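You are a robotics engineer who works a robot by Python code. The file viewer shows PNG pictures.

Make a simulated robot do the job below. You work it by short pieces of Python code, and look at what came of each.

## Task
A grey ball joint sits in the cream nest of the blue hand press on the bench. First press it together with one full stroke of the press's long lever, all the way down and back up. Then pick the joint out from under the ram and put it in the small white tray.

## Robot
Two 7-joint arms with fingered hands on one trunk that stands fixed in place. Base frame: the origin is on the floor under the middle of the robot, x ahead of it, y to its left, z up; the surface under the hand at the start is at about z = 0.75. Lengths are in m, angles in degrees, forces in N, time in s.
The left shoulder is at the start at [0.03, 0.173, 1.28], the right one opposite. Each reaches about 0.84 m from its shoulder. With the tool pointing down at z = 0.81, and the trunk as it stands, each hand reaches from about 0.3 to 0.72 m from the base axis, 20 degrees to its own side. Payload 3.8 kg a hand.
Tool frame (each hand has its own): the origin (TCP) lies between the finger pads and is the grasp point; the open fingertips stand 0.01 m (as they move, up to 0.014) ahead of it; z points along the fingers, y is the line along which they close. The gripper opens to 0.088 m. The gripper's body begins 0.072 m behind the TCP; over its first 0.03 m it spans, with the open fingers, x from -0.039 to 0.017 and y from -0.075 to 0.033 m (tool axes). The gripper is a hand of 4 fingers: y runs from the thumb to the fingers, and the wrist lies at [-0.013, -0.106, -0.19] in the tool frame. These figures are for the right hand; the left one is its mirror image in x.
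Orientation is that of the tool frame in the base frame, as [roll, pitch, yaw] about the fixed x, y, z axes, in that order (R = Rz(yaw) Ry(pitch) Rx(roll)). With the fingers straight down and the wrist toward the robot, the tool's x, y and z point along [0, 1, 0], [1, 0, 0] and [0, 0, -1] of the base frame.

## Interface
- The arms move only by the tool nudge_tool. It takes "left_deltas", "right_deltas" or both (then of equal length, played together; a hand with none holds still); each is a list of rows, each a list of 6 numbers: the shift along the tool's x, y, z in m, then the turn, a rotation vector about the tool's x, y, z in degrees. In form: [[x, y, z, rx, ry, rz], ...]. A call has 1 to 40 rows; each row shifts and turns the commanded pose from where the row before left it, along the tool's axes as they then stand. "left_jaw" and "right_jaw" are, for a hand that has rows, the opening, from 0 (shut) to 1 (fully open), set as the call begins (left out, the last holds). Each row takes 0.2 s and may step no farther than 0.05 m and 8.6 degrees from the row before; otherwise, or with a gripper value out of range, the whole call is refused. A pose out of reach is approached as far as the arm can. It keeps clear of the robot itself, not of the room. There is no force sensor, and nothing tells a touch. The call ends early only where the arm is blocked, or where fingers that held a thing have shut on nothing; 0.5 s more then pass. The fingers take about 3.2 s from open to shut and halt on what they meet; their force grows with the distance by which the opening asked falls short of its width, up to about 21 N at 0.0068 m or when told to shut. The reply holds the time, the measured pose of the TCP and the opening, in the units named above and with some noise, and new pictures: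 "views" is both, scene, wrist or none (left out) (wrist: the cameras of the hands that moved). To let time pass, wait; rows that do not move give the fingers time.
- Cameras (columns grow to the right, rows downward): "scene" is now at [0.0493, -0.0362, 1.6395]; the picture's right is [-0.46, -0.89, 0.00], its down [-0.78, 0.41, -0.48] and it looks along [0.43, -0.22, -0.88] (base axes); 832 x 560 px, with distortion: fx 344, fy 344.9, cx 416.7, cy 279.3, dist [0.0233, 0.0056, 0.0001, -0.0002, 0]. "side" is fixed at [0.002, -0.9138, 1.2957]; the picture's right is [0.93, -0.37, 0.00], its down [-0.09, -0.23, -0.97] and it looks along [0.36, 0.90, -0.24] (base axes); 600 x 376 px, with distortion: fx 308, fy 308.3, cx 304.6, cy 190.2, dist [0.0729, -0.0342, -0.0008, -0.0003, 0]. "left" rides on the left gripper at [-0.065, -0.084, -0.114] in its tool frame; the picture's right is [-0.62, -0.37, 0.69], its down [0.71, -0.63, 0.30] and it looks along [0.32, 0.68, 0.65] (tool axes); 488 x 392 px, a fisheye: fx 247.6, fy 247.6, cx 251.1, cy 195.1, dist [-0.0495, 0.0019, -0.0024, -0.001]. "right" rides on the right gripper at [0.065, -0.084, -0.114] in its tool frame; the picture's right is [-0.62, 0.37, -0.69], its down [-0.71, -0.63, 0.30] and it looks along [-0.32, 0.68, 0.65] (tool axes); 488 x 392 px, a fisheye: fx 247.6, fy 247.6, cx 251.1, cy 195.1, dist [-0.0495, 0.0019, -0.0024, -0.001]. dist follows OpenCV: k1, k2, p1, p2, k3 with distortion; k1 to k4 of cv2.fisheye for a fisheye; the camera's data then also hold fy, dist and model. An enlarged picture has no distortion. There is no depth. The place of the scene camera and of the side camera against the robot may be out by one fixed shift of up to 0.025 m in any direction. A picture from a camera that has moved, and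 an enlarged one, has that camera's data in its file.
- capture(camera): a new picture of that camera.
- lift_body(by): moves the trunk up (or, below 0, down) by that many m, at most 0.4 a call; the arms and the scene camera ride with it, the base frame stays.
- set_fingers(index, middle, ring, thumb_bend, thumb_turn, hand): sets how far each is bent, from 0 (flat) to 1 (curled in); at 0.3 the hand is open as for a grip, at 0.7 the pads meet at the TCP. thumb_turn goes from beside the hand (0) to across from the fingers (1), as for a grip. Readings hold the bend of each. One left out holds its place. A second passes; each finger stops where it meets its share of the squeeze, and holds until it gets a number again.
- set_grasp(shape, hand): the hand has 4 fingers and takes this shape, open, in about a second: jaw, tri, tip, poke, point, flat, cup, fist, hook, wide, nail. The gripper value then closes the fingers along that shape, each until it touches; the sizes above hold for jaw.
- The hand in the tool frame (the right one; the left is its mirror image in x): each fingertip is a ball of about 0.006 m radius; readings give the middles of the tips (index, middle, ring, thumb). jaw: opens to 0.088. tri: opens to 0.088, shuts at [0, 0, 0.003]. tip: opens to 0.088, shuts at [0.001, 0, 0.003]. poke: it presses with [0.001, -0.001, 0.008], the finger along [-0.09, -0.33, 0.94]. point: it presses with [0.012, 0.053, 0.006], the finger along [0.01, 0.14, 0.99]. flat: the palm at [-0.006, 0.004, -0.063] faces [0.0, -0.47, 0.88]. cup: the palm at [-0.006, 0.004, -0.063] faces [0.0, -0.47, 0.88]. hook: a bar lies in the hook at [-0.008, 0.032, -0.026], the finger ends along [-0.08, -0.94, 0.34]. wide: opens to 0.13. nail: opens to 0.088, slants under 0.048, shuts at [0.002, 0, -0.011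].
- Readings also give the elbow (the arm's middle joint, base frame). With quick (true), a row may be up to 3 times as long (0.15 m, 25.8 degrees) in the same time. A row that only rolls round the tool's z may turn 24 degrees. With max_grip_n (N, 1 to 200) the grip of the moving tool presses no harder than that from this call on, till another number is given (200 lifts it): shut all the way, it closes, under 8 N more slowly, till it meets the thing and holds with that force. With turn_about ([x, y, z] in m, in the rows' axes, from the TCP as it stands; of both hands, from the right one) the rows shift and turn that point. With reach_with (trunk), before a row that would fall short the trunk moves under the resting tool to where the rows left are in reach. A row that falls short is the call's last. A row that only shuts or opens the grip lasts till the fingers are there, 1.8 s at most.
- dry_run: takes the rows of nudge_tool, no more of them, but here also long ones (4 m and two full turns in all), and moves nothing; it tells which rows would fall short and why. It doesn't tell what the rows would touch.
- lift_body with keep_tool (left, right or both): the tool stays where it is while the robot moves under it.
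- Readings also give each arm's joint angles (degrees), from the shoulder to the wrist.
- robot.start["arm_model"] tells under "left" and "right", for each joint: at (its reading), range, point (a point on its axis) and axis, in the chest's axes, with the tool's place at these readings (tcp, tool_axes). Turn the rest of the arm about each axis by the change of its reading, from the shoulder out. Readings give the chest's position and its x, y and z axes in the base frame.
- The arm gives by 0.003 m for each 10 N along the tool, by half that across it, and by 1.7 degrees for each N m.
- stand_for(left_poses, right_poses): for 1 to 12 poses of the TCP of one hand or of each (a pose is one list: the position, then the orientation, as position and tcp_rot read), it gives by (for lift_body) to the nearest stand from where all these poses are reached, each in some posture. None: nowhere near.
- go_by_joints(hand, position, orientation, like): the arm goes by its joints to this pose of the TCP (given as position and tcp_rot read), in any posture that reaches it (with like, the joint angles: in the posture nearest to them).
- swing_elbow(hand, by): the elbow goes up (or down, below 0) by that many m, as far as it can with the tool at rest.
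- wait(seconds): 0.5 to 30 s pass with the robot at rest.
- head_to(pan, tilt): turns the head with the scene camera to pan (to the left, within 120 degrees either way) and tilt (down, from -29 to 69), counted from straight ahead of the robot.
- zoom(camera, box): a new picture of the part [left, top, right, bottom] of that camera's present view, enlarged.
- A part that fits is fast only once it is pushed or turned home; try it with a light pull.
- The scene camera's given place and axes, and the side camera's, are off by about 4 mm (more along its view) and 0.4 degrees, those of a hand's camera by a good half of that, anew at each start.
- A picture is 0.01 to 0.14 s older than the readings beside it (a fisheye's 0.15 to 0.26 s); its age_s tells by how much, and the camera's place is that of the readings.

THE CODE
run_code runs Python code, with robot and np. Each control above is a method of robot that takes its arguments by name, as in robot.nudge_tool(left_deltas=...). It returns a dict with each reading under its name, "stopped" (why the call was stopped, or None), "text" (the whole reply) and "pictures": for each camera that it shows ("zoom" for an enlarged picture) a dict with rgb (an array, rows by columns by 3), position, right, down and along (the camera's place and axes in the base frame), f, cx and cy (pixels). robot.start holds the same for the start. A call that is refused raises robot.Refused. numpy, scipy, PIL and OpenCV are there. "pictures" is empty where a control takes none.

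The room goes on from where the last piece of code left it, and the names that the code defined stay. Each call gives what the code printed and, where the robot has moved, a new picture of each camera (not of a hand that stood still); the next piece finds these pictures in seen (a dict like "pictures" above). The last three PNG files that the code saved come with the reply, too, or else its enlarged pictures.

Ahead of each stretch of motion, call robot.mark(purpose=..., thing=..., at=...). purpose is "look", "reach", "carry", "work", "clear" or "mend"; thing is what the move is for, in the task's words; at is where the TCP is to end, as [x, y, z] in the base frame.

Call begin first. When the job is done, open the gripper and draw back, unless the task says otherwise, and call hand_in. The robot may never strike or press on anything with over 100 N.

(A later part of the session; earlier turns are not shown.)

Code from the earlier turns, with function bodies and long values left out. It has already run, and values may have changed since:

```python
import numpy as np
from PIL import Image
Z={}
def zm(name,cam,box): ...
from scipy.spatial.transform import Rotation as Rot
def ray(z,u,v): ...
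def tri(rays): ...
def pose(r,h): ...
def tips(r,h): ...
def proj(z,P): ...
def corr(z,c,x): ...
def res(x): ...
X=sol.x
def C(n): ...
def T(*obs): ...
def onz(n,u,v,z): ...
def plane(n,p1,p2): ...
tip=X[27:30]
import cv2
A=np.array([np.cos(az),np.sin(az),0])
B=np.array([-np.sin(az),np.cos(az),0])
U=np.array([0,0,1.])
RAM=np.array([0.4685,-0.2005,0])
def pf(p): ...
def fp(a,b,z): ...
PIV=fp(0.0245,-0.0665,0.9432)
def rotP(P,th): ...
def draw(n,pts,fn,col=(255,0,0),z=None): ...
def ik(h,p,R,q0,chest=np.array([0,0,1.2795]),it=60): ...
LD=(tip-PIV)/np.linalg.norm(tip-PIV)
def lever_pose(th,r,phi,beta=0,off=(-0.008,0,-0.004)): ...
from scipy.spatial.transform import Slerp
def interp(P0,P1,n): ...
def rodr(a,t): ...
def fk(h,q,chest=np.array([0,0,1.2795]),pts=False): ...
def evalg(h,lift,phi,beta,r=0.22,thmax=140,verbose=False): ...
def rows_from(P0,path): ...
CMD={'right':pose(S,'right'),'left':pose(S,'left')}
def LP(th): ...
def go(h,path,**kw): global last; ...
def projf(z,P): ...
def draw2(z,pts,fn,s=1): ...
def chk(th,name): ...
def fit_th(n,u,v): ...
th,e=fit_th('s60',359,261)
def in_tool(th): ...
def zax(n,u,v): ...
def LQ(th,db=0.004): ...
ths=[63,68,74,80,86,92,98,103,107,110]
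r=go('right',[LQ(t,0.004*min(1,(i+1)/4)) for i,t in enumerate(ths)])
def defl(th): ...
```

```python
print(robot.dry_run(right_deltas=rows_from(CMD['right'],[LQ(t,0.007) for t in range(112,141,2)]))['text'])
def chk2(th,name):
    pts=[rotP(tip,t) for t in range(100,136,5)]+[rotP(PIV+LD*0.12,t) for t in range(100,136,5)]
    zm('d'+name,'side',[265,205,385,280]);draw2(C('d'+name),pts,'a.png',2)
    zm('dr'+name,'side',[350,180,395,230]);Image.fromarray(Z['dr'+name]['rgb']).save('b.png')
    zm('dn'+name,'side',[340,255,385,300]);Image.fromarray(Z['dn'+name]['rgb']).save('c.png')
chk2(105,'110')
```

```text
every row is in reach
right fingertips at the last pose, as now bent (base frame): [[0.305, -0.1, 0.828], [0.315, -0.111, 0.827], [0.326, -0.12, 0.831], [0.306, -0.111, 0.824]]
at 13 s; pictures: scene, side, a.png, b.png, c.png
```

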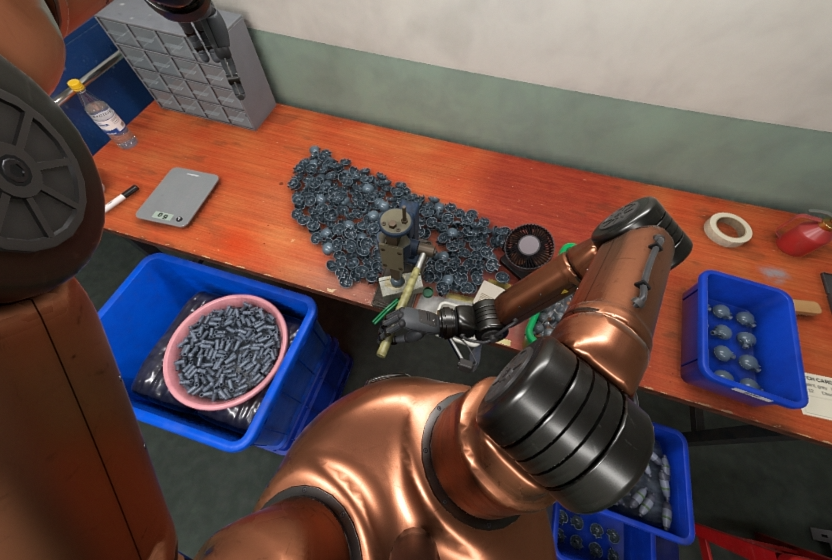

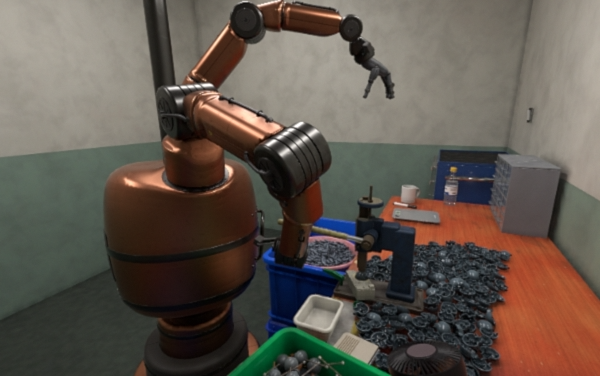

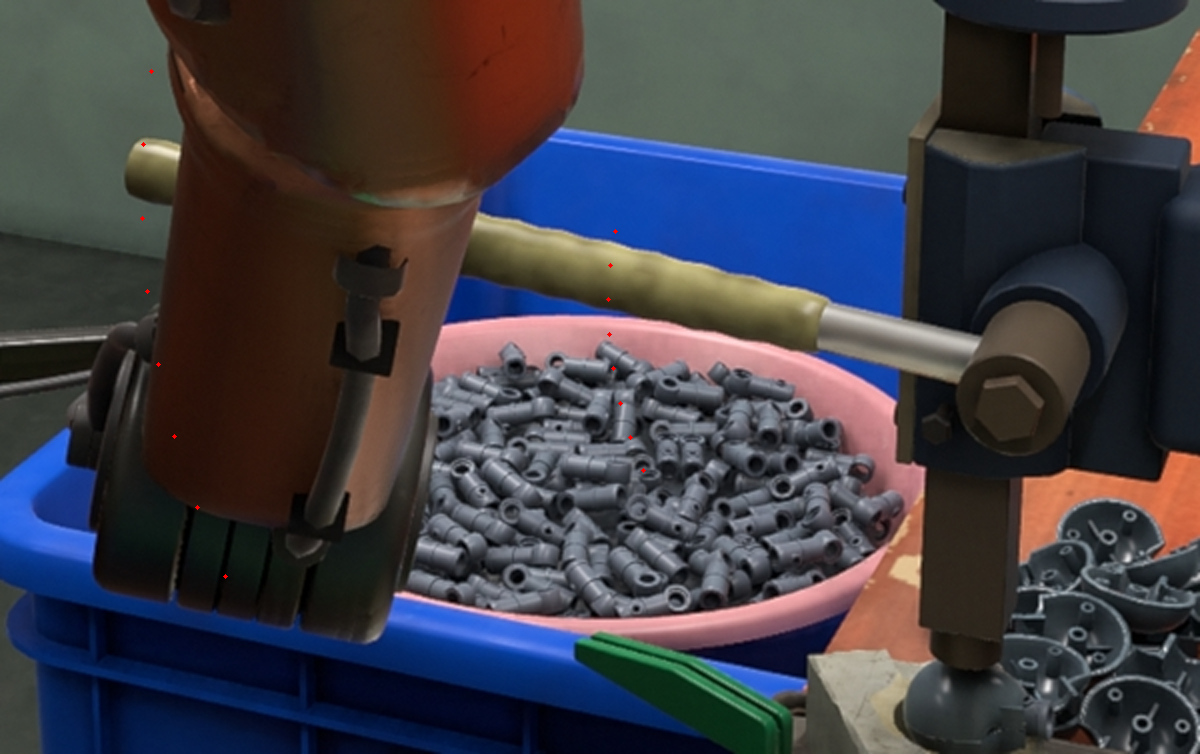

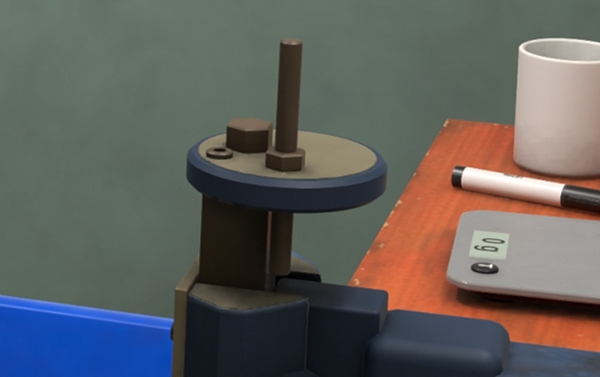

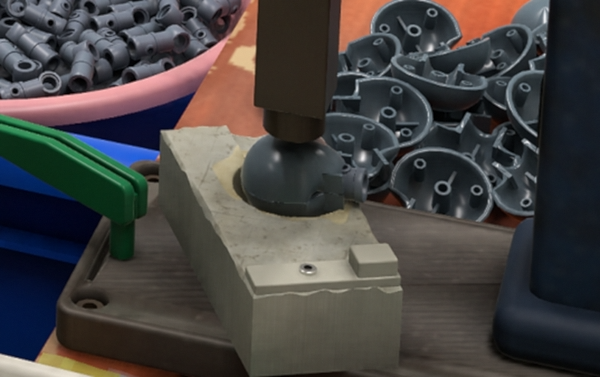

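```python
r=go('right',[LQ(t,db) for t,db in ((112,.005),(114,.006),(116,.007),(118,.007),(120,.007))])
defl(120);chk2(115,'120')
```

```text
stopped None t 14.3 pos [ 0.288 -0.085  0.904] err mm [1.258 3.613 2.659] rot err [-0.241  0.02   0.612] w 0.0016 q [76.3, 85.8, 23.1, 112.5, 41.4, 41.3, -172.6] chest [0.0009, 0.0001, 1.279]
defl tangential,radial,b mm [-2.892  1.072  3.492] [[0.0051, 0.0053, 0.0029], [-0.0096, -0.0005, 0.0005], [-0.0234, -0.0007, -0.0017], [-0.0002, -0.0048, 0.0007]] [0.7, 0.73, 0.73, 0.68, 1.0]
at 14 s; pictures: scene, right, side, a.png, b.png, c.png
```

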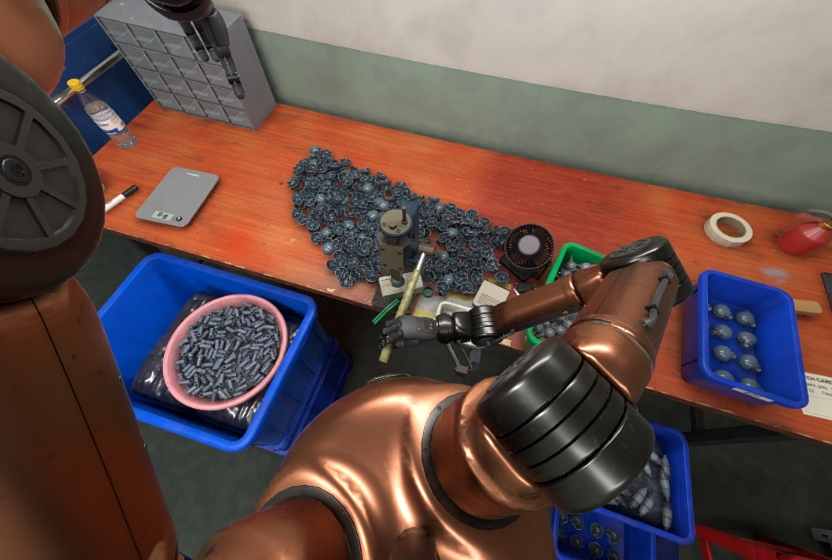

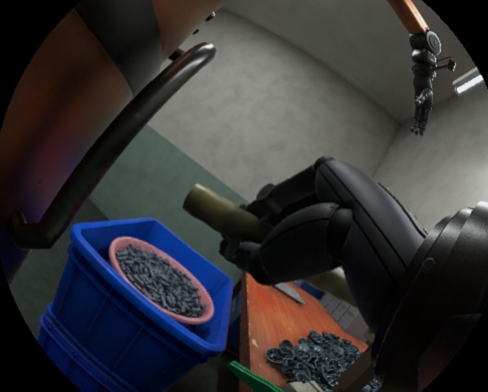

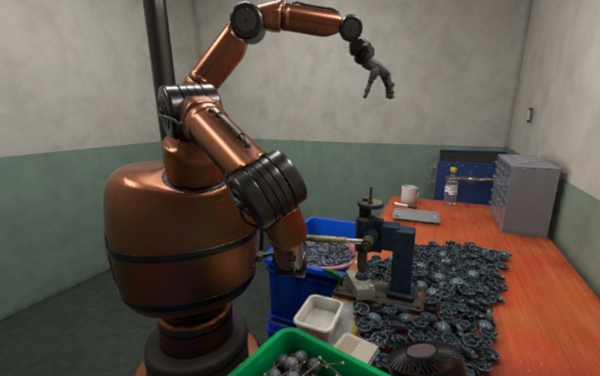

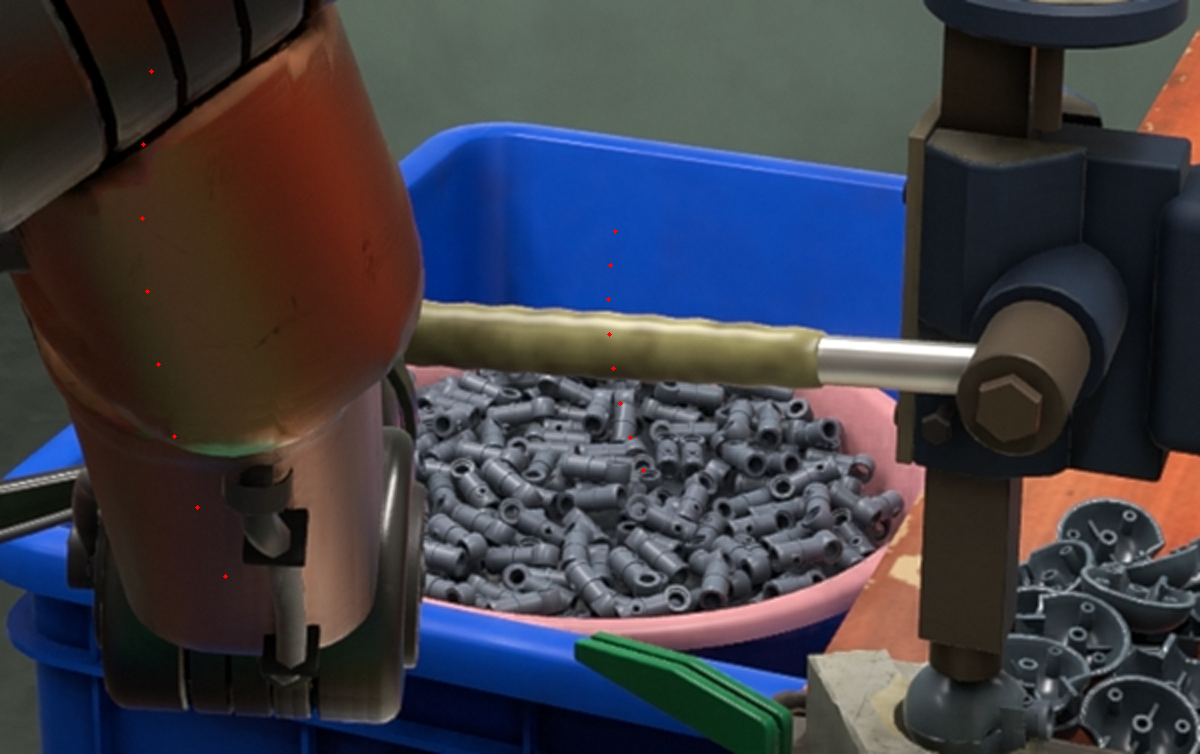

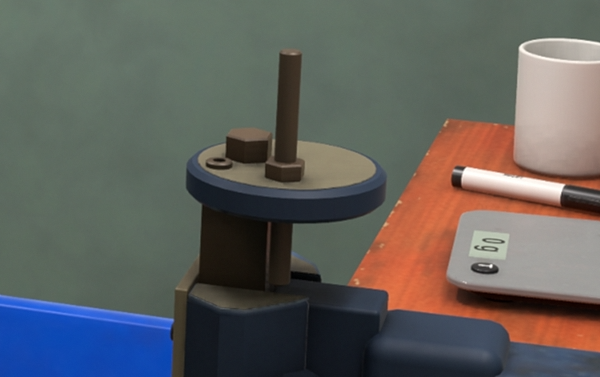

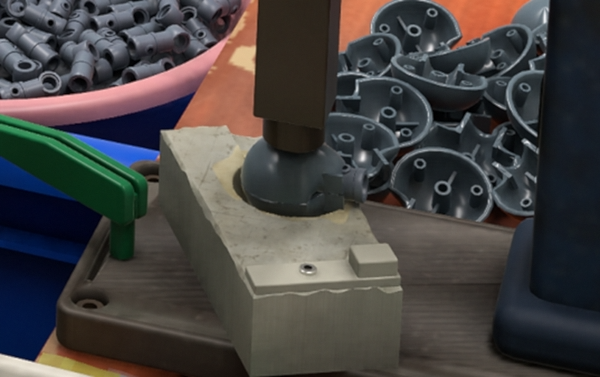

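```python
r=go('right',[LQ(t,db) for t,db in ((121.5,.008),(123,.009),(124,.009))])
defl(124);chk2(120,'124')
```

```text
stopped None t 15.4 pos [ 0.293 -0.085  0.893] err mm [2.568 4.831 7.613] rot err [-0.122  0.006  0.481] w 0.0014 q [78.3, 87.9, 25.3, 111.3, 36.9, 38.1, -172.7] chest [0.0003, 0.0011, 1.2793]
defl tangential,radial,b mm [-7.735 -0.456  5.277] [[0.0051, 0.0053, 0.0029], [-0.0089, 0.0015, 0.0004], [-0.0234, -0.0007, -0.0017], [0.0, -0.0007, 0.0006]] [0.71, 0.72, 0.73, 0.71, 1.0]
at 15 s; pictures: scene, right, side, a.png, b.png, c.png
```

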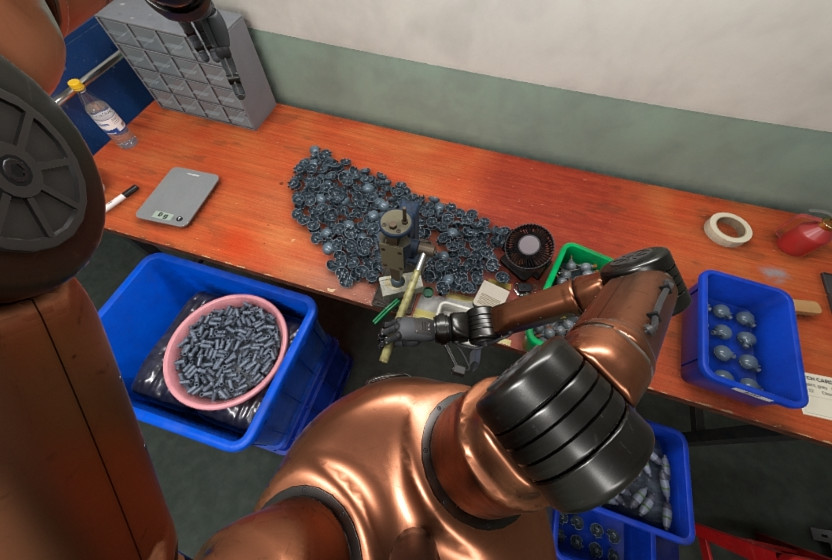

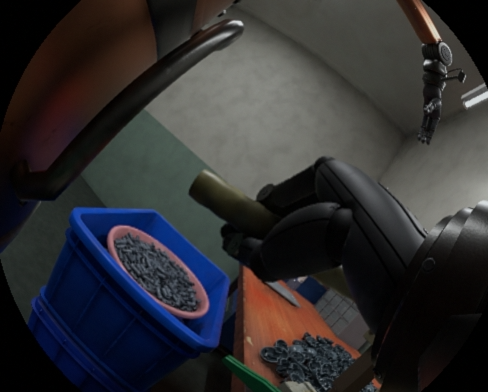

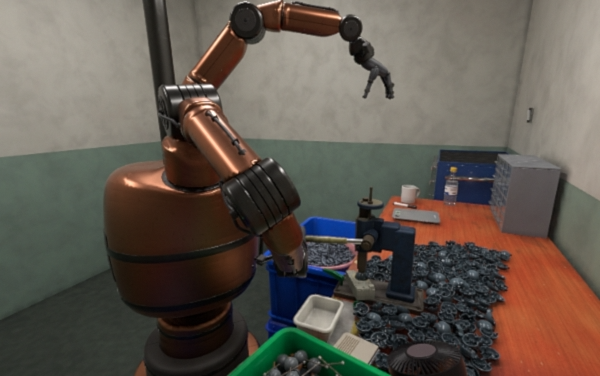

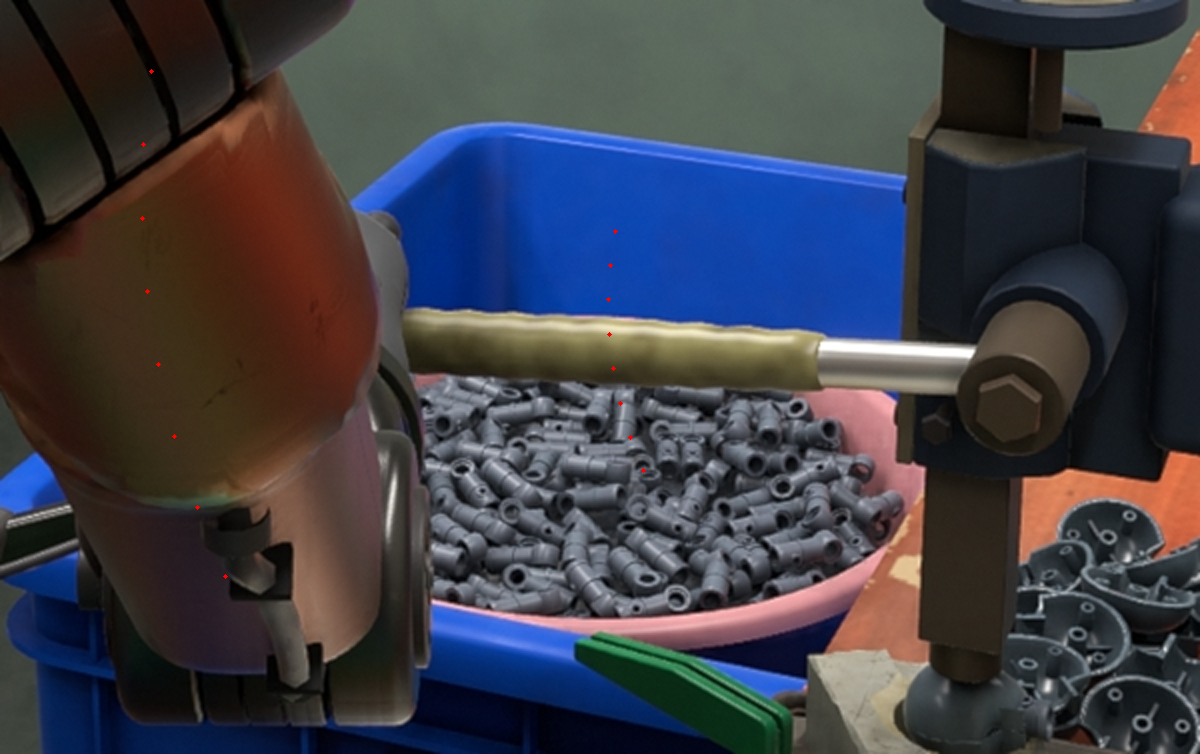

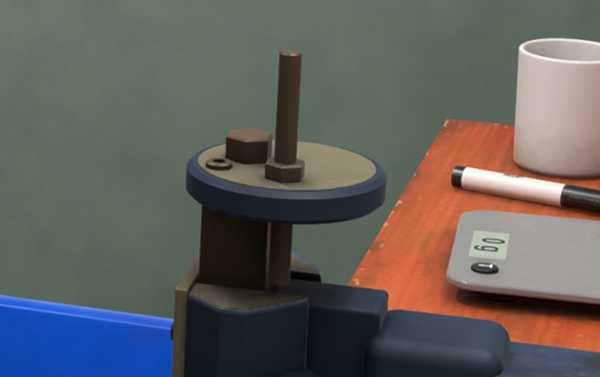

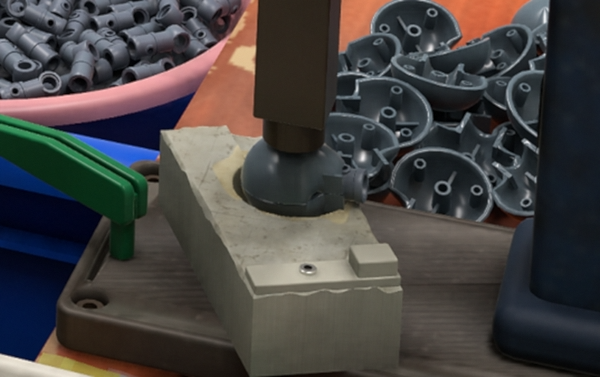

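```python
def crop(n,b,s,g=1.0):
    im=Z[n]['rgb'][b[1]:b[3],b[0]:b[2]].astype(float)/255
    return cv2.resize((np.clip(im*g,0,1)*255).astype(np.uint8),None,fx=s,fy=s,interpolation=cv2.INTER_CUBIC)
b=(225,110,380,230)
Image.fromarray(np.vstack([np.hstack([crop('d4',b,4,1.8),crop('dn110',b,4,1.8)]),np.hstack([crop('dn120',b,4,1.8),crop('dn124',b,4,1.8)])])).save('a.png')
b=(230,240,340,320)
Image.fromarray(np.hstack([crop(n,b,4,2.5) for n in('dr110','dr120','dr124')])).save('b.png')
zm('s5b','scene',[382,262,422,302])
b=(200,100,500,400)
Image.fromarray(np.hstack([crop(n,b,2,1.3) for n in('s5','s5b')])).save('c.png')
```

```text
at 15 s; pictures: a.png, b.png, c.png
```

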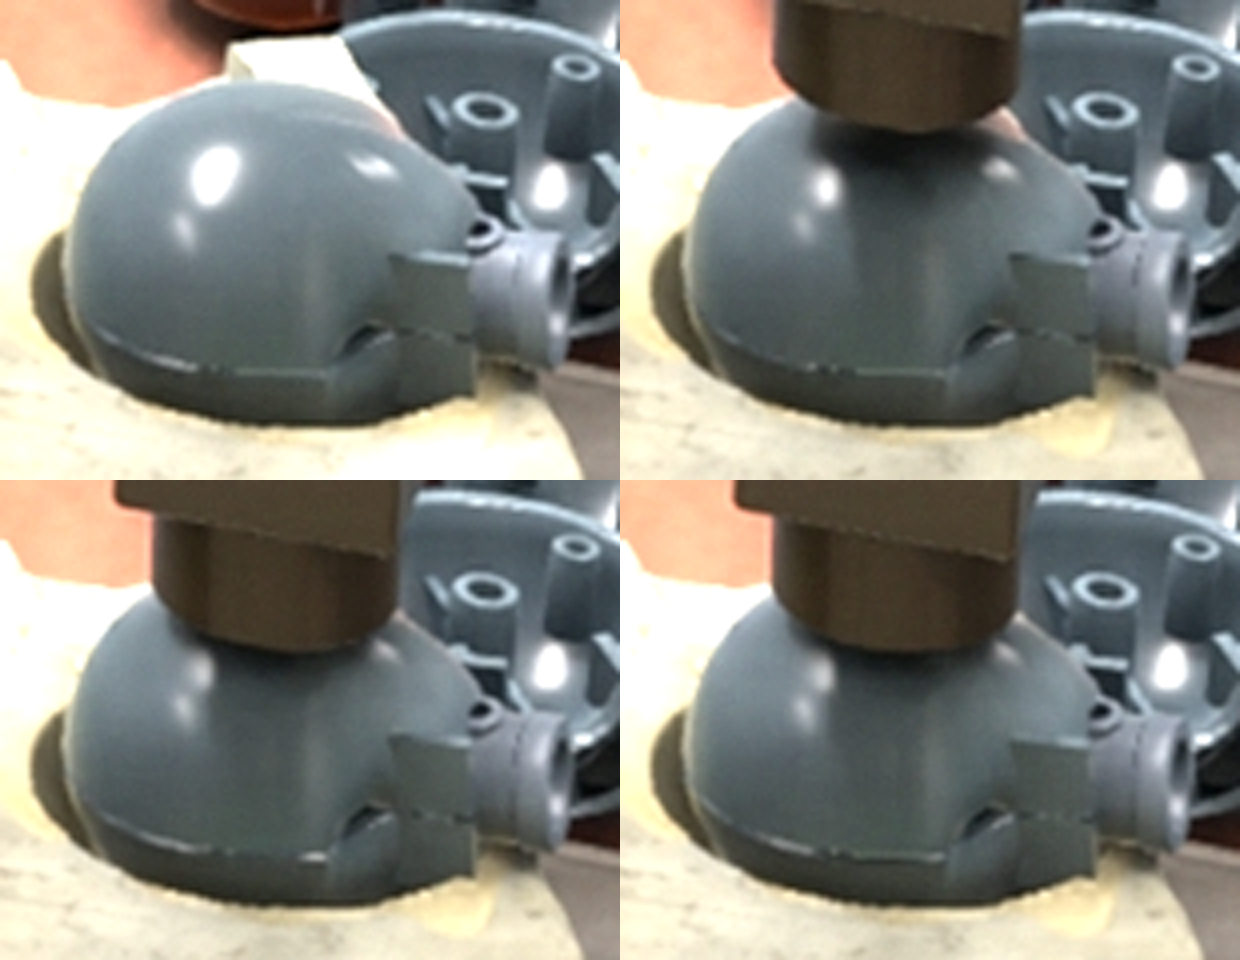

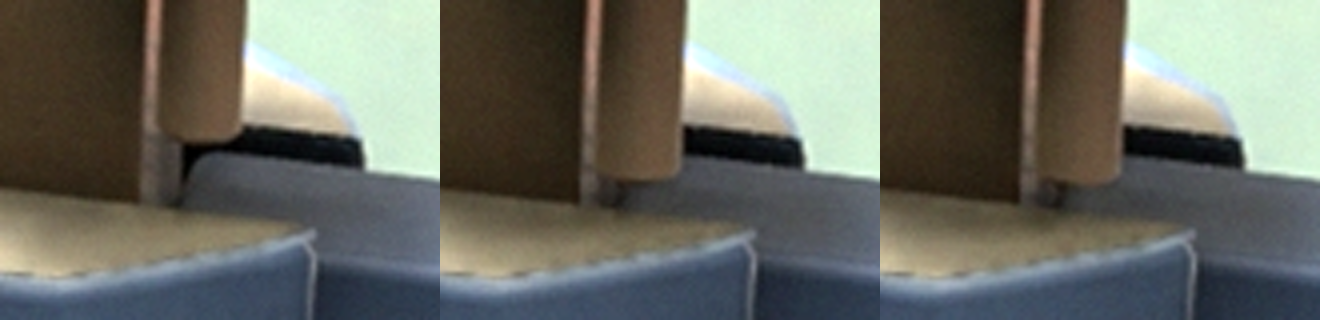

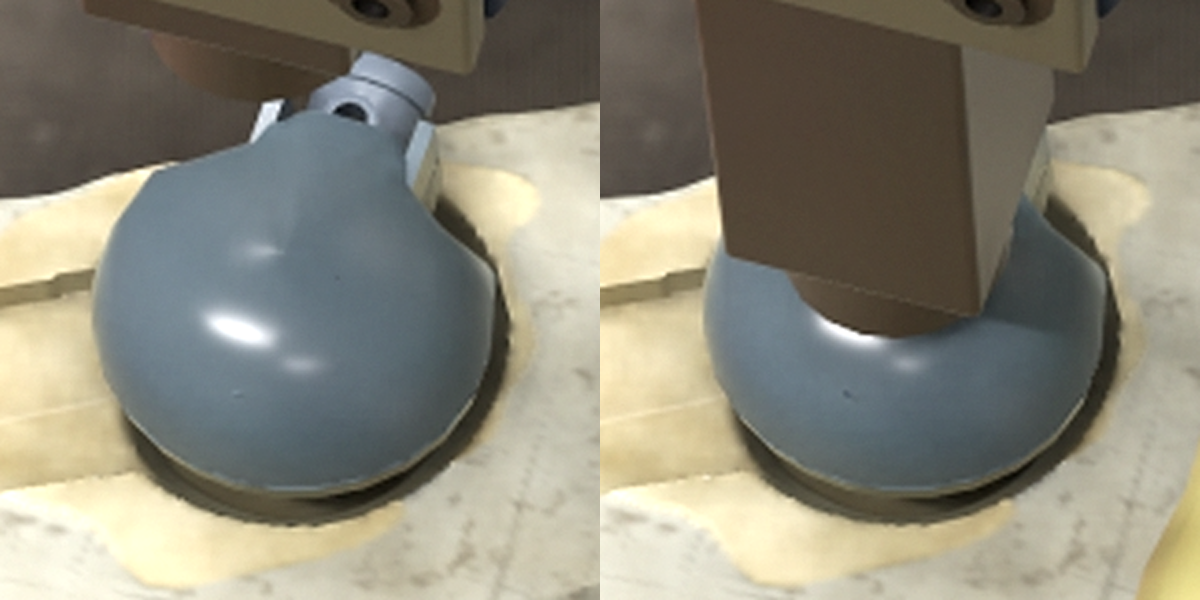

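```python
ths=[121,116]+list(np.linspace(109,18,14))+[12,7,4.5]
path=[LQ(t,0.009) for t in ths]
print(robot.dry_run(right_deltas=rows_from(CMD['right'],path))['text'])
robot.mark(purpose='work',thing="the press's long lever",at=[float(v) for v in path[-1][0]])
r=go('right',path)
defl(4.5)
pts=[PIV+LD*t for t in np.linspace(0,np.linalg.norm(tip-PIV),10)]+[X[30:33],X[33:36]]
zm('s10','scene',[380,115,480,215]);draw2(C('s10'),pts,'a.png')
zm('dnup','side',[340,255,385,300]);Image.fromarray(Z['dnup']['rgb']).save('b.png')
```

```text
every row is in reach
right fingertips at the last pose, as now bent (base frame): [[0.509, -0.292, 1.177], [0.503, -0.285, 1.166], [0.498, -0.279, 1.154], [0.502, -0.291, 1.173]]
stopped None t 19.6 pos [ 0.507 -0.286  1.17 ] err mm [ 3.626  4.003 -1.069] rot err [0.425 0.045 0.483] w 0.0 q [69.5, 65.9, 38.7, 95.2, 71.4, 65.8, -39.0] chest [0.0028, 0.001, 1.2794]
defl tangential,radial,b mm [-0.181 -1.059  5.4  ] [[0.005, 0.0061, 0.0037], [-0.0089, -0.0019, -0.0002], [-0.0234, -0.0007, -0.0017], [0.001, 0.0014, -0.0004]] [0.68, 0.73, 0.73, 0.71, 1.0]
at 20 s; pictures: scene, right, side, a.png, b.png
```

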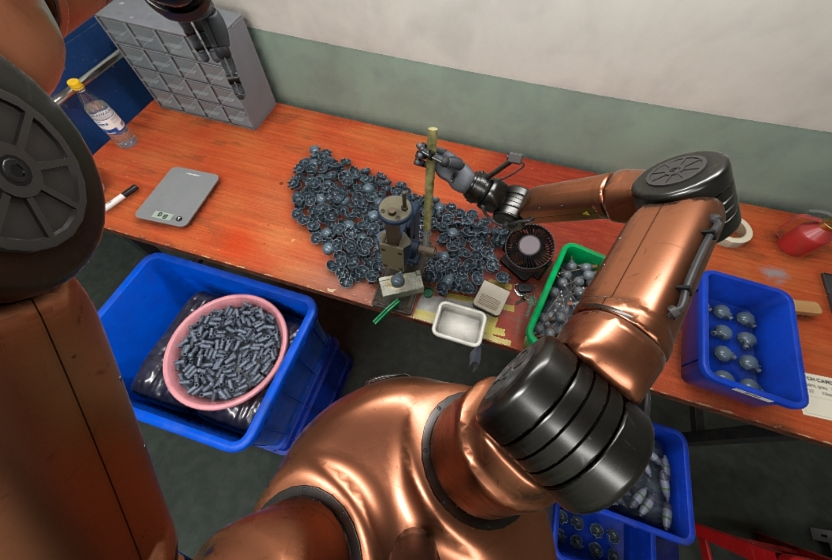

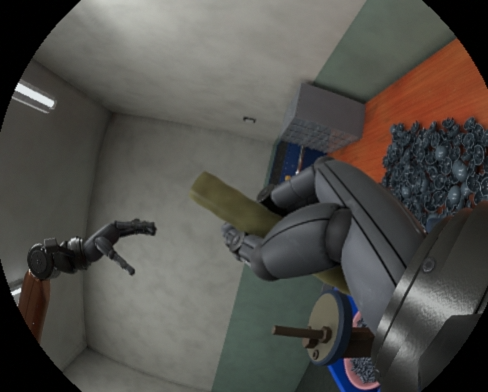

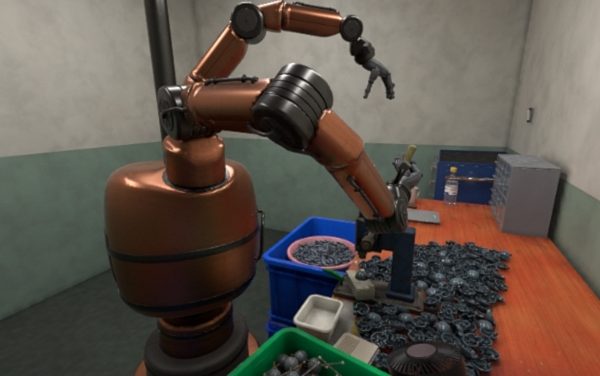

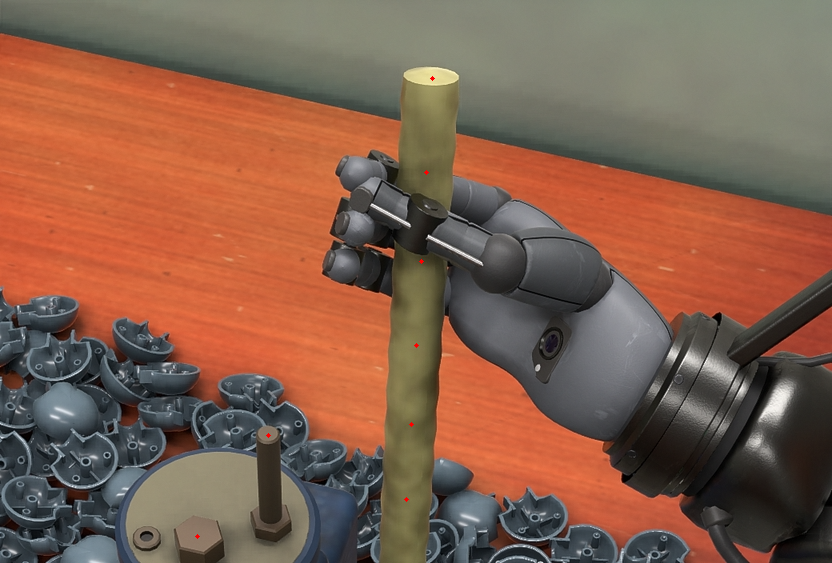

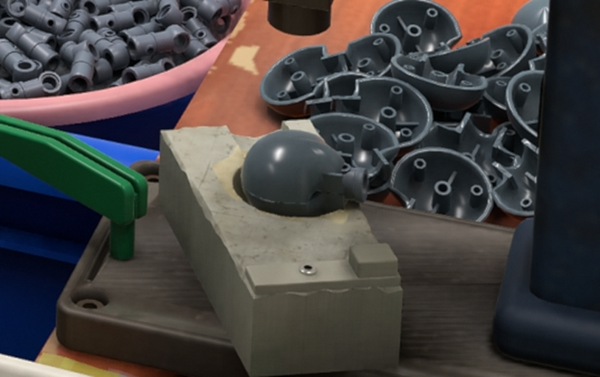

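```python
# tray rim corners (outer rim crest), scene s1 / side d5 / right r1
for nm,obs in {'far-left':(('s1',533,435),('d5',393,126),('r1',262,339)),'near-left':(('s1',502,528),('d5',235,85),('r1',180,339)),'far-right':(('s1',674,472),('d5',322,271),('r1',257,407))}.items():
    p,e=T(*obs);print(nm,p,pf(p),e)
p,e=T(('s60',626,542),('d5',140,225),('r1',170,415));print('near-right',p,pf(p),e)
p,e=T(('s1',580,513),('d5',262,232),('r1',222,376));print('floor',p,pf(p),e)
p,e=T(('s2',405,150),('d2',233,116));print('cover bottom right',pf(p),e)
p,e=T(('s2',458,101),('d2',249,101),('r4',220,213));print('adj screw',pf(p),e)
p,e=T(('s2',290,420),('d2',140,207));print('green mid',pf(p),e)
BALL=np.array([0.468,-0.2002,0.8028])
def ballR(psi,yaw=0,roll=0,sgn=1):
    Q=Rot.from_euler('z',yaw,degrees=True).as_matrix()
    z=A*np.cos(np.radians(psi))-U*np.sin(np.radians(psi));y=B*sgn
    return Q@np.c_[np.cross(y,z),y,z]@Rot.from_euler('z',roll,degrees=True).as_matrix()
RET=(CMD['right'][0]-0.09*CMD['right'][1][:,2],CMD['right'][1])
for h,sg in (('right',1),('left',-1),('right',-1)):
  for psi in (35,45):
    for yaw in (-15,0,15):
        R=ballR(psi,yaw,0,sg);P0=RET if h=='right' else CMD['left'];q=last[h+'_joint angles'];E=0
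        for P in interp(P0,(BALL-0.07*R[:,2],R),14)+[(BALL,R)]:
            q,e=ik(h,*P,q,it=18);E=max(E,e)
        J=fk(h,q,pts=True)[2]
        print(h,sg,psi,yaw,round(np.degrees(Rot.from_matrix(P0[1].T@R).magnitude())),q.round(0),round(E,4),round(e,4),'elb',J[3],'wr',J[5])
```

```text
far-left [ 0.358 -0.281  0.789] [-0.026 -0.134  0.789] [0.002 0.002 0.001]
near-left [ 0.301 -0.222  0.792] [-0.107 -0.131  0.792] [0.001 0.002 0.003]
far-right [ 0.283 -0.358  0.788] [-0.027 -0.242  0.788] [0.001 0.002 0.002]
near-right [ 0.224 -0.299  0.787] [-0.11  -0.239  0.787] [0.003 0.002 0.004]
floor [ 0.292 -0.288  0.757] [-0.068 -0.185  0.757] [0.003 0.004 0.001]
cover bottom right [-0.018 -0.025  0.892] [0. 0.]
adj screw [-0.004 -0.041  0.911] [0. 0. 0.]
green mid [-0.087  0.001  0.799] [0.001 0.001]
right 1 35 -15 174 [ 67. 112.  40. 101. 152.  72.  37.] 0.0007 0.0 elb [ 0.164 -0.362  1.053] wr [ 0.3   -0.13   0.922]
right 1 35 0 172 [ 66. 103.  34. 103. 148.  60.  43.] 0.0 0.0 elb [ 0.173 -0.395  1.091] wr [ 0.287 -0.176  0.922]
right 1 35 15 171 [ 63.  94.  27. 103. 138.  47.  54.] 0.0 0.0 elb [ 0.191 -0.413  1.133] wr [ 0.287 -0.223  0.922]
right 1 45 -15 177 [ 25.  88.   7. 104.   2. -74. -88.] 0.0 0.0 elb [ 0.324 -0.291  1.21 ] wr [ 0.312 -0.149  0.946]
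right 1 45 0 179 [ 36.  86.  10. 105. -17. -64. -98.] 0.0 0.0 elb [ 0.295 -0.344  1.204] wr [ 0.304 -0.191  0.946]
right 1 45 15 179 [ 57.  88.  25. 104. 147.  41.  61.] 0.0 0.0 elb [ 0.217 -0.414  1.168] wr [ 0.308 -0.234  0.946]
left -1 35 -15 152 [-17. 114. -23.  40. -93. -62. -30.] 0.0 0.0 elb [0.303 0.053 1.153] wr [ 0.48  -0.018  0.922]
left -1 35 0 139 [-22. 108. -19.  60. -71. -55. -45.] 0.0 0.0 elb [0.309 0.037 1.189] wr [ 0.433 -0.021  0.922]
left -1 35 15 126 [-29. 108. -21.  70. -44. -55. -55.] 0.0 0.0 elb [0.296 0.004 1.204] wr [ 0.388 -0.037  0.922]
left -1 45 -15 151 [ -20.  113.  -24.   39. -101.  -59.  -15.] 0.0 0.0 elb [0.303 0.042 1.164] wr [ 0.492 -0.038  0.946]
left -1 45 0 137 [-24. 106. -20.  58. -81. -49. -29.] 0.0 0.0 elb [0.31  0.029 1.203] wr [ 0.449 -0.037  0.946]
left -1 45 15 124 [-29. 104. -20.  69. -54. -46. -41.] 0.0 0.0 elb [0.301 0.007 1.221] wr [ 0.408 -0.047  0.946]
right -1 35 -15 145 [  34.  118.   83.   61.  164.  115. -161.] 0.3037 0.2693 elb [ 0.284 -0.241  1.09 ] wr [ 0.536 -0.09   1.027]
right -1 35 0 133 [  43.  118.   68.   71.  164.  115. -165.] 0.2194 0.2133 elb [ 0.257 -0.272  1.07 ] wr [ 0.477 -0.092  0.977]
right -1 35 15 122 [  50.  118.   56.   80.  164.  115. -168.] 0.1495 0.1495 elb [ 0.23  -0.295  1.055] wr [ 0.413 -0.091  0.936]
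right -1 45 -15 146 [  37.  118.   87.   67.  164.  115. -170.] 0.3216 0.2847 elb [ 0.278 -0.254  1.088] wr [ 0.534 -0.102  1.057]
right -1 45 0 135 [  45.  118.   73.   76.  164.  115. -172.] 0.2459 0.2342 elb [ 0.251 -0.282  1.069] wr [ 0.48  -0.099  1.007]
right -1 45 15 125 [  52.  118.   61.   84.  164.  115. -172.] 0.1767 0.1767 elb [ 0.224 -0.303  1.055] wr [ 0.419 -0.094  0.964]
at 20 s; pictures: none, as the robot has not moved
```

```python
def ease(n): 
    t=np.arange(1,n+1)/n
    return 0.5*t+0.5*(3*t**2-2*t**3)
def bez(pts,t):
    pts=[np.array(p,float) for p in pts]
    while len(pts)>1: pts=[(1-t)*a+t*b for a,b in zip(pts,pts[1:])]
    return pts[0]
p0,R0=CMD['right']
z0=R0[:,2]-LD*(R0[:,2]@LD);z0/=np.linalg.norm(z0)
end=p0-0.10*z0-0.06*B+0.07*U
path=[(bez([p0,p0-0.09*z0+0.02*LD,end],t),R0) for t in ease(7)]
print([ (R0.T@(PIV+LD*((P[0]-PIV)@LD)-P[0])).round(3) for P in path],pf(end))
print(robot.dry_run(right_deltas=rows_from(CMD['right'],path))['text'])
robot.mark(purpose='clear',thing="the press's long lever",at=[float(v) for v in end])
r=go('right',[CMD['right']],right_jaw=0.7)
if r['right_grip_width']>0.05:
    r=go('right',path,right_jaw=1.0)
```

```text
[array([ 0.   ,  0.009, -0.001]), array([-0.011,  0.011,  0.019]), array([-0.023,  0.017,  0.042]), array([-0.034,  0.027,  0.063]), array([-0.044,  0.04 ,  0.08 ]), array([-0.051,  0.054,  0.093]), array([-0.056,  0.065,  0.101])] [ 0.152 -0.176  1.224]
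every row is in reach
right fingertips at the last pose, as now bent (base frame): [[0.465, -0.433, 1.229], [0.454, -0.428, 1.218], [0.452, -0.421, 1.206], [0.459, -0.435, 1.224]]
stopped None t 21.5 pos [ 0.504 -0.292  1.171] err mm [ 0.526 -1.097 -0.069] rot err [ 0.039 -0.015  0.113] w 0.0624 q [70.0, 65.6, 38.7, 95.5, 71.6, 65.8, -39.3] chest [0.0013, -0.0003, 1.2796]
stopped None t 24.0 pos [ 0.459 -0.433  1.225] err mm [ 0.631 -0.12   0.96 ] rot err [-0.116  0.034 -0.004] w 0.0818 q [77.6, 57.2, 36.2, 82.0, 65.5, 80.5, -18.2] chest [0.0013, -0.0004, 1.2796]
at 24 s; pictures: scene, right, side
```

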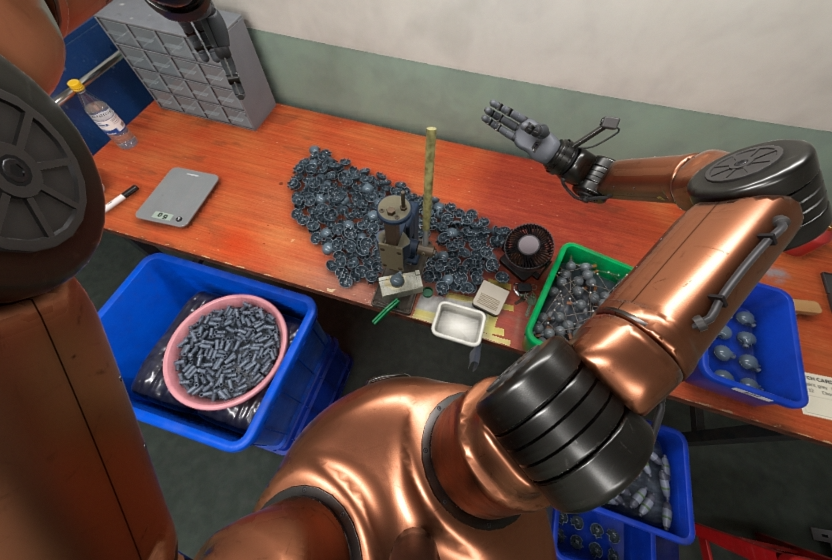

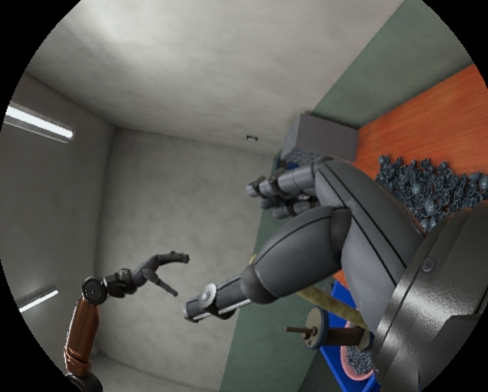

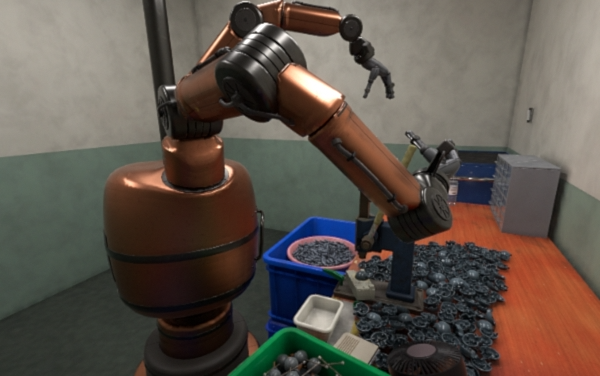

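```python
PIN=np.array([-0.0025,0,0.0065])
RB=ballR(35,0,-5.6,-1)
GB=(BALL+0.0027*U-RB@PIN,RB)
PGB=(GB[0]-0.05*RB[:,2],RB)
TRAY=np.array([0.291,-0.290,0.753])
RT=ballR(65,0,-5.6,-1)
GT=(TRAY+0.021*U-RT@PIN,RT)
# hand spheres (left)
HS=[]
for x0,x1 in ((-0.005,-0.01),(0.009,0.009),(0.023,0.029)):
    HS+=[((x0,0.036,0.005),0.007),((x0*.75+x1*.25,0.045,-0.012),0.009),(((x0+x1)/2,0.047,-0.032),0.01),((x1,0.028,-0.066),0.011),((x1,0.0,-0.085),0.011),((x1,-0.02,-0.10),0.011)]
HS+=[((0,-0.036,0.005),0.007),((0,-0.042,-0.015),0.009),((-0.003,-0.042,-0.04),0.012),((-0.003,-0.035,-0.07),0.016),((-0.065,-0.084,-0.114),0.02),((0.013,-0.05,-0.115),0.035),((0.013,-0.08,-0.155),0.04),((0.013,-0.106,-0.19),0.05)]
BOX={'head':((-0.019,-0.045,0.89),(0.13,0.04,0.995)),'hub':((0.005,-0.095,0.92),(0.045,0,0.965)),'ram':((-0.012,-0.012,0.863),(0.012,0.012,1.08)),'disc':((-0.03,-0.04,1.065),(0.048,0.04,1.13)),'bench':((-0.08,-1,0.7),(0.5,1,0.775)),'green':((-0.13,-0.025,0.77),(-0.045,0.03,0.803))}
def clear(P,skip=()):
    o={}
    for k,(lo,hi) in BOX.items():
        if k in skip: continue
        o[k]=round(float(min(np.linalg.norm(np.maximum(0,np.maximum(np.array(lo)-pf(P[0]+P[1]@np.array(c)),pf(P[0]+P[1]@np.array(c))-np.array(hi))))-rr for c,rr in HS)),3)
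    return o
pl,Rl=CMD['left'];sl_=Slerp([0,1],Rot.from_matrix([Rl,RB]))
ctrl=[pl,fp(-0.10,0.12,1.12),PGB[0]-0.11*RB[:,2]+0.03*U,PGB[0]]
pathL=[(bez(ctrl,t),sl_(min(1,k/18)).as_matrix()) for k,t in enumerate(ease(20),1)]
q=last['left_joint angles']
for P in pathL+[GB]:
    q,e=ik('left',*P,q,it=18);J=fk('left',q,pts=True)[2]
    print(pf(P[0]),q.round(0),round(e,4),clear(P),J[3])
rows=np.array(rows_from(CMD['left'],pathL));print(np.linalg.norm(rows[:,:3],axis=1).max(),np.linalg.norm(rows[:,3:],axis=1).max())
OUT=(GB[0]-0.085*A+0.05*U,RB)
rest=[GB,(GB[0]+0.013*U-0.004*A,RB),OUT]+interp(OUT,(GT[0]+0.07*U,RT),6)+[GT]
for P in rest:
    q,e=ik('left',*P,q,it=18);J=fk('left',q,pts=True)[2]
    print(pf(P[0]),q.round(0),round(e,4),clear(P),J[3],J[5])
print(robot.dry_run(left_deltas=rows_from(CMD['left'],pathL+rest))['text'])
```

```text
[-0.021  0.209  1.308] [-46.  42. -28.  76. -20.  36.  28.] 0.0 {'head': 0.334, 'hub': 0.381, 'ram': 0.277, 'disc': 0.219, 'bench': 0.519, 'green': 0.515} [0.208 0.1   1.54 ]
[-0.029  0.198  1.286] [-48.  39. -29.  87. -24.  25.  27.] 0.0 {'head': 0.311, 'hub': 0.36, 'ram': 0.257, 'disc': 0.199, 'bench': 0.495, 'green': 0.491} [0.196 0.106 1.55 ]
[-0.039  0.186  1.261] [-50.  38. -32.  96. -28.  14.  27.] 0.0 {'head': 0.285, 'hub': 0.335, 'ram': 0.234, 'disc': 0.177, 'bench': 0.468, 'green': 0.463} [0.186 0.107 1.556]
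[-0.049  0.172  1.233] [-55.  39. -37. 105. -32.   1.  27.] 0.0 {'head': 0.258, 'hub': 0.308, 'ram': 0.211, 'disc': 0.154, 'bench': 0.439, 'green': 0.431} [0.177 0.094 1.557]
[-0.059  0.156  1.203] [-59.  43. -44. 112. -32. -13.  25.] 0.0 {'head': 0.229, 'hub': 0.281, 'ram': 0.187, 'disc': 0.134, 'bench': 0.408, 'green': 0.398} [0.171 0.069 1.552]
[-0.069  0.14   1.172] [-62.  47. -47. 119. -29. -26.  19.] 0.0 {'head': 0.199, 'hub': 0.248, 'ram': 0.152, 'disc': 0.101, 'bench': 0.375, 'green': 0.363} [0.172 0.044 1.541]
[-0.078  0.123  1.139] [-61.  52. -47. 123. -26. -39.  11.] 0.0 {'head': 0.162, 'hub': 0.212, 'ram': 0.119, 'disc': 0.068, 'bench': 0.342, 'green': 0.327} [0.182 0.024 1.524]
[-0.085  0.105  1.106] [-59.  57. -44. 127. -23. -50.   3.] 0.0 {'head': 0.125, 'hub': 0.176, 'ram': 0.088, 'disc': 0.039, 'bench': 0.309, 'green': 0.292} [0.197 0.009 1.503]
[-0.091  0.088  1.073] [-56.  62. -41. 128. -22. -59.  -5.] 0.0 {'head': 0.091, 'hub': 0.143, 'ram': 0.063, 'disc': 0.028, 'bench': 0.277, 'green': 0.256} [ 0.217 -0.002  1.478]
[-0.096  0.072  1.041] [-51.  67. -36. 127. -22. -67. -14.] 0.0 {'head': 0.063, 'hub': 0.113, 'ram': 0.053, 'disc': 0.027, 'bench': 0.246, 'green': 0.222} [ 0.239 -0.007  1.449]
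[-0.098  0.057  1.01 ] [-47.  72. -32. 125. -24. -73. -23.] 0.0 {'head': 0.047, 'hub': 0.089, 'ram': 0.051, 'disc': 0.028, 'bench': 0.216, 'green': 0.19} [ 0.26  -0.007  1.42 ]
[-0.098  0.043  0.981] [-42.  77. -29. 122. -27. -76. -31.] 0.0 {'head': 0.035, 'hub': 0.075, 'ram': 0.046, 'disc': 0.044, 'bench': 0.187, 'green': 0.16} [ 0.279 -0.001  1.391]
[-0.096  0.032  0.954] [-37.  80. -26. 118. -32. -76. -40.] 0.0 {'head': 0.034, 'hub': 0.062, 'ram': 0.042, 'disc': 0.064, 'bench': 0.161, 'green': 0.133} [0.296 0.008 1.364]
[-0.091  0.022  0.929] [-33.  84. -23. 113. -37. -75. -47.] 0.0 {'head': 0.032, 'hub': 0.056, 'ram': 0.039, 'disc': 0.086, 'bench': 0.137, 'green': 0.109} [0.309 0.02  1.339]
[-0.085  0.014  0.908] [-29.  87. -21. 107. -44. -72. -53.] 0.0 {'head': 0.029, 'hub': 0.053, 'ram': 0.036, 'disc': 0.105, 'bench': 0.115, 'green': 0.088} [0.319 0.032 1.316]
[-0.078  0.008  0.889] [-25.  89. -19. 101. -50. -69. -57.] 0.0 {'head': 0.025, 'hub': 0.05, 'ram': 0.032, 'disc': 0.12, 'bench': 0.097, 'green': 0.07} [0.326 0.043 1.296]
[-0.07   0.004  0.872] [-23.  92. -18.  95. -58. -65. -59.] 0.0 {'head': 0.02, 'hub': 0.051, 'ram': 0.03, 'disc': 0.134, 'bench': 0.083, 'green': 0.055} [0.33  0.052 1.278]
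[-0.061  0.002  0.859] [-21.  94. -17.  88. -65. -62. -59.] 0.0 {'head': 0.019, 'hub': 0.056, 'ram': 0.029, 'disc': 0.145, 'bench': 0.071, 'green': 0.044} [0.332 0.058 1.263]
[-0.053  0.     0.848] [-18.  96. -14.  84. -68. -59. -59.] 0.0 {'head': 0.02, 'hub': 0.057, 'ram': 0.023, 'disc': 0.148, 'bench': 0.06, 'green': 0.033} [0.334 0.065 1.249]
[-0.045  0.     0.84 ] [-17.  97. -12.  81. -70. -56. -58.] 0.0 {'head': 0.019, 'hub': 0.057, 'ram': 0.019, 'disc': 0.15, 'bench': 0.052, 'green': 0.025} [0.334 0.071 1.238]
[-0.004  0.     0.811] [-16. 106. -12.  63. -75. -53. -47.] 0.0 {'head': 0.015, 'hub': 0.053, 'ram': 0.02, 'disc': 0.153, 'bench': 0.024, 'green': 0.016} [0.321 0.061 1.192]
0.038136455363972824 7.448880974682011
[-0.004  0.     0.811] [-15. 106. -11.  63. -76. -52. -47.] 0.0 {'head': 0.015, 'hub': 0.053, 'ram': 0.02, 'disc': 0.153, 'bench': 0.024, 'green': 0.016} [0.322 0.063 1.192] [ 0.426 -0.014  0.922]
[-0.008  0.     0.824] [-15. 102. -10.  68. -76. -52. -50.] 0.0 {'head': 0.012, 'hub': 0.047, 'ram': 0.022, 'disc': 0.144, 'bench': 0.037, 'green': 0.027} [0.328 0.068 1.208] [ 0.423 -0.011  0.935]
[-0.089  0.     0.861] [-11.  90.  -9.  95. -70. -56. -69.] 0.0 {'head': 0.045, 'hub': 0.078, 'ram': 0.055, 'disc': 0.158, 'bench': 0.074, 'green': 0.046} [0.347 0.106 1.265] [0.364 0.044 0.972]
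[-0.086 -0.031  0.86 ] [-15.  90.  -6.  96. -67. -50. -67.] 0.0 {'head': 0.045, 'hub': 0.076, 'ram': 0.066, 'disc': 0.152, 'bench': 0.072, 'green': 0.044} [0.343 0.088 1.273] [0.353 0.012 0.983]
[-0.082 -0.062  0.858] [-18.  90.  -3.  96. -64. -44. -64.] 0.0 {'head': 0.061, 'hub': 0.073, 'ram': 0.065, 'disc': 0.141, 'bench': 0.07, 'green': 0.042} [0.336 0.068 1.28 ] [ 0.342 -0.021  0.994]
[-0.079 -0.093  0.856] [-22.  91.  -1.  96. -61. -38. -60.] 0.0 {'head': 0.066, 'hub': 0.078, 'ram': 0.074, 'disc': 0.129, 'bench': 0.068, 'green': 0.05} [0.328 0.047 1.285] [ 0.333 -0.054  1.003]
[-0.075 -0.124  0.854] [-26.  91.   2.  94. -60. -32. -54.] 0.0 {'head': 0.073, 'hub': 0.093, 'ram': 0.093, 'disc': 0.111, 'bench': 0.066, 'green': 0.071} [0.319 0.026 1.288] [ 0.324 -0.088  1.011]
[-0.072 -0.156  0.853] [-29.  93.   5.  90. -62. -25. -47.] 0.0 {'head': 0.084, 'hub': 0.093, 'ram': 0.107, 'disc': 0.093, 'bench': 0.065, 'green': 0.097} [0.309 0.009 1.287] [ 0.315 -0.123  1.018]
[-0.068 -0.187  0.851] [-30.  94.   9.  86. -69. -17. -37.] 0.0 {'head': 0.085, 'hub': 0.087, 'ram': 0.1, 'disc': 0.079, 'bench': 0.063, 'green': 0.125} [ 0.302 -0.003  1.28 ] [ 0.307 -0.158  1.024]
[-0.068 -0.187  0.781] [-29. 106.   7.  73. -78. -19. -30.] 0.0 {'head': 0.082, 'hub': 0.091, 'ram': 0.1, 'disc': 0.115, 'bench': -0.007, 'green': 0.091} [ 0.289 -0.01   1.214] [ 0.307 -0.158  0.954]
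every row is in reach
left fingertips at the last pose, as now bent (base frame): [[0.256, -0.324, 0.779], [0.266, -0.332, 0.784], [0.275, -0.339, 0.793], [0.321, -0.249, 0.778]]
at 26 s; pictures: scene, side
```

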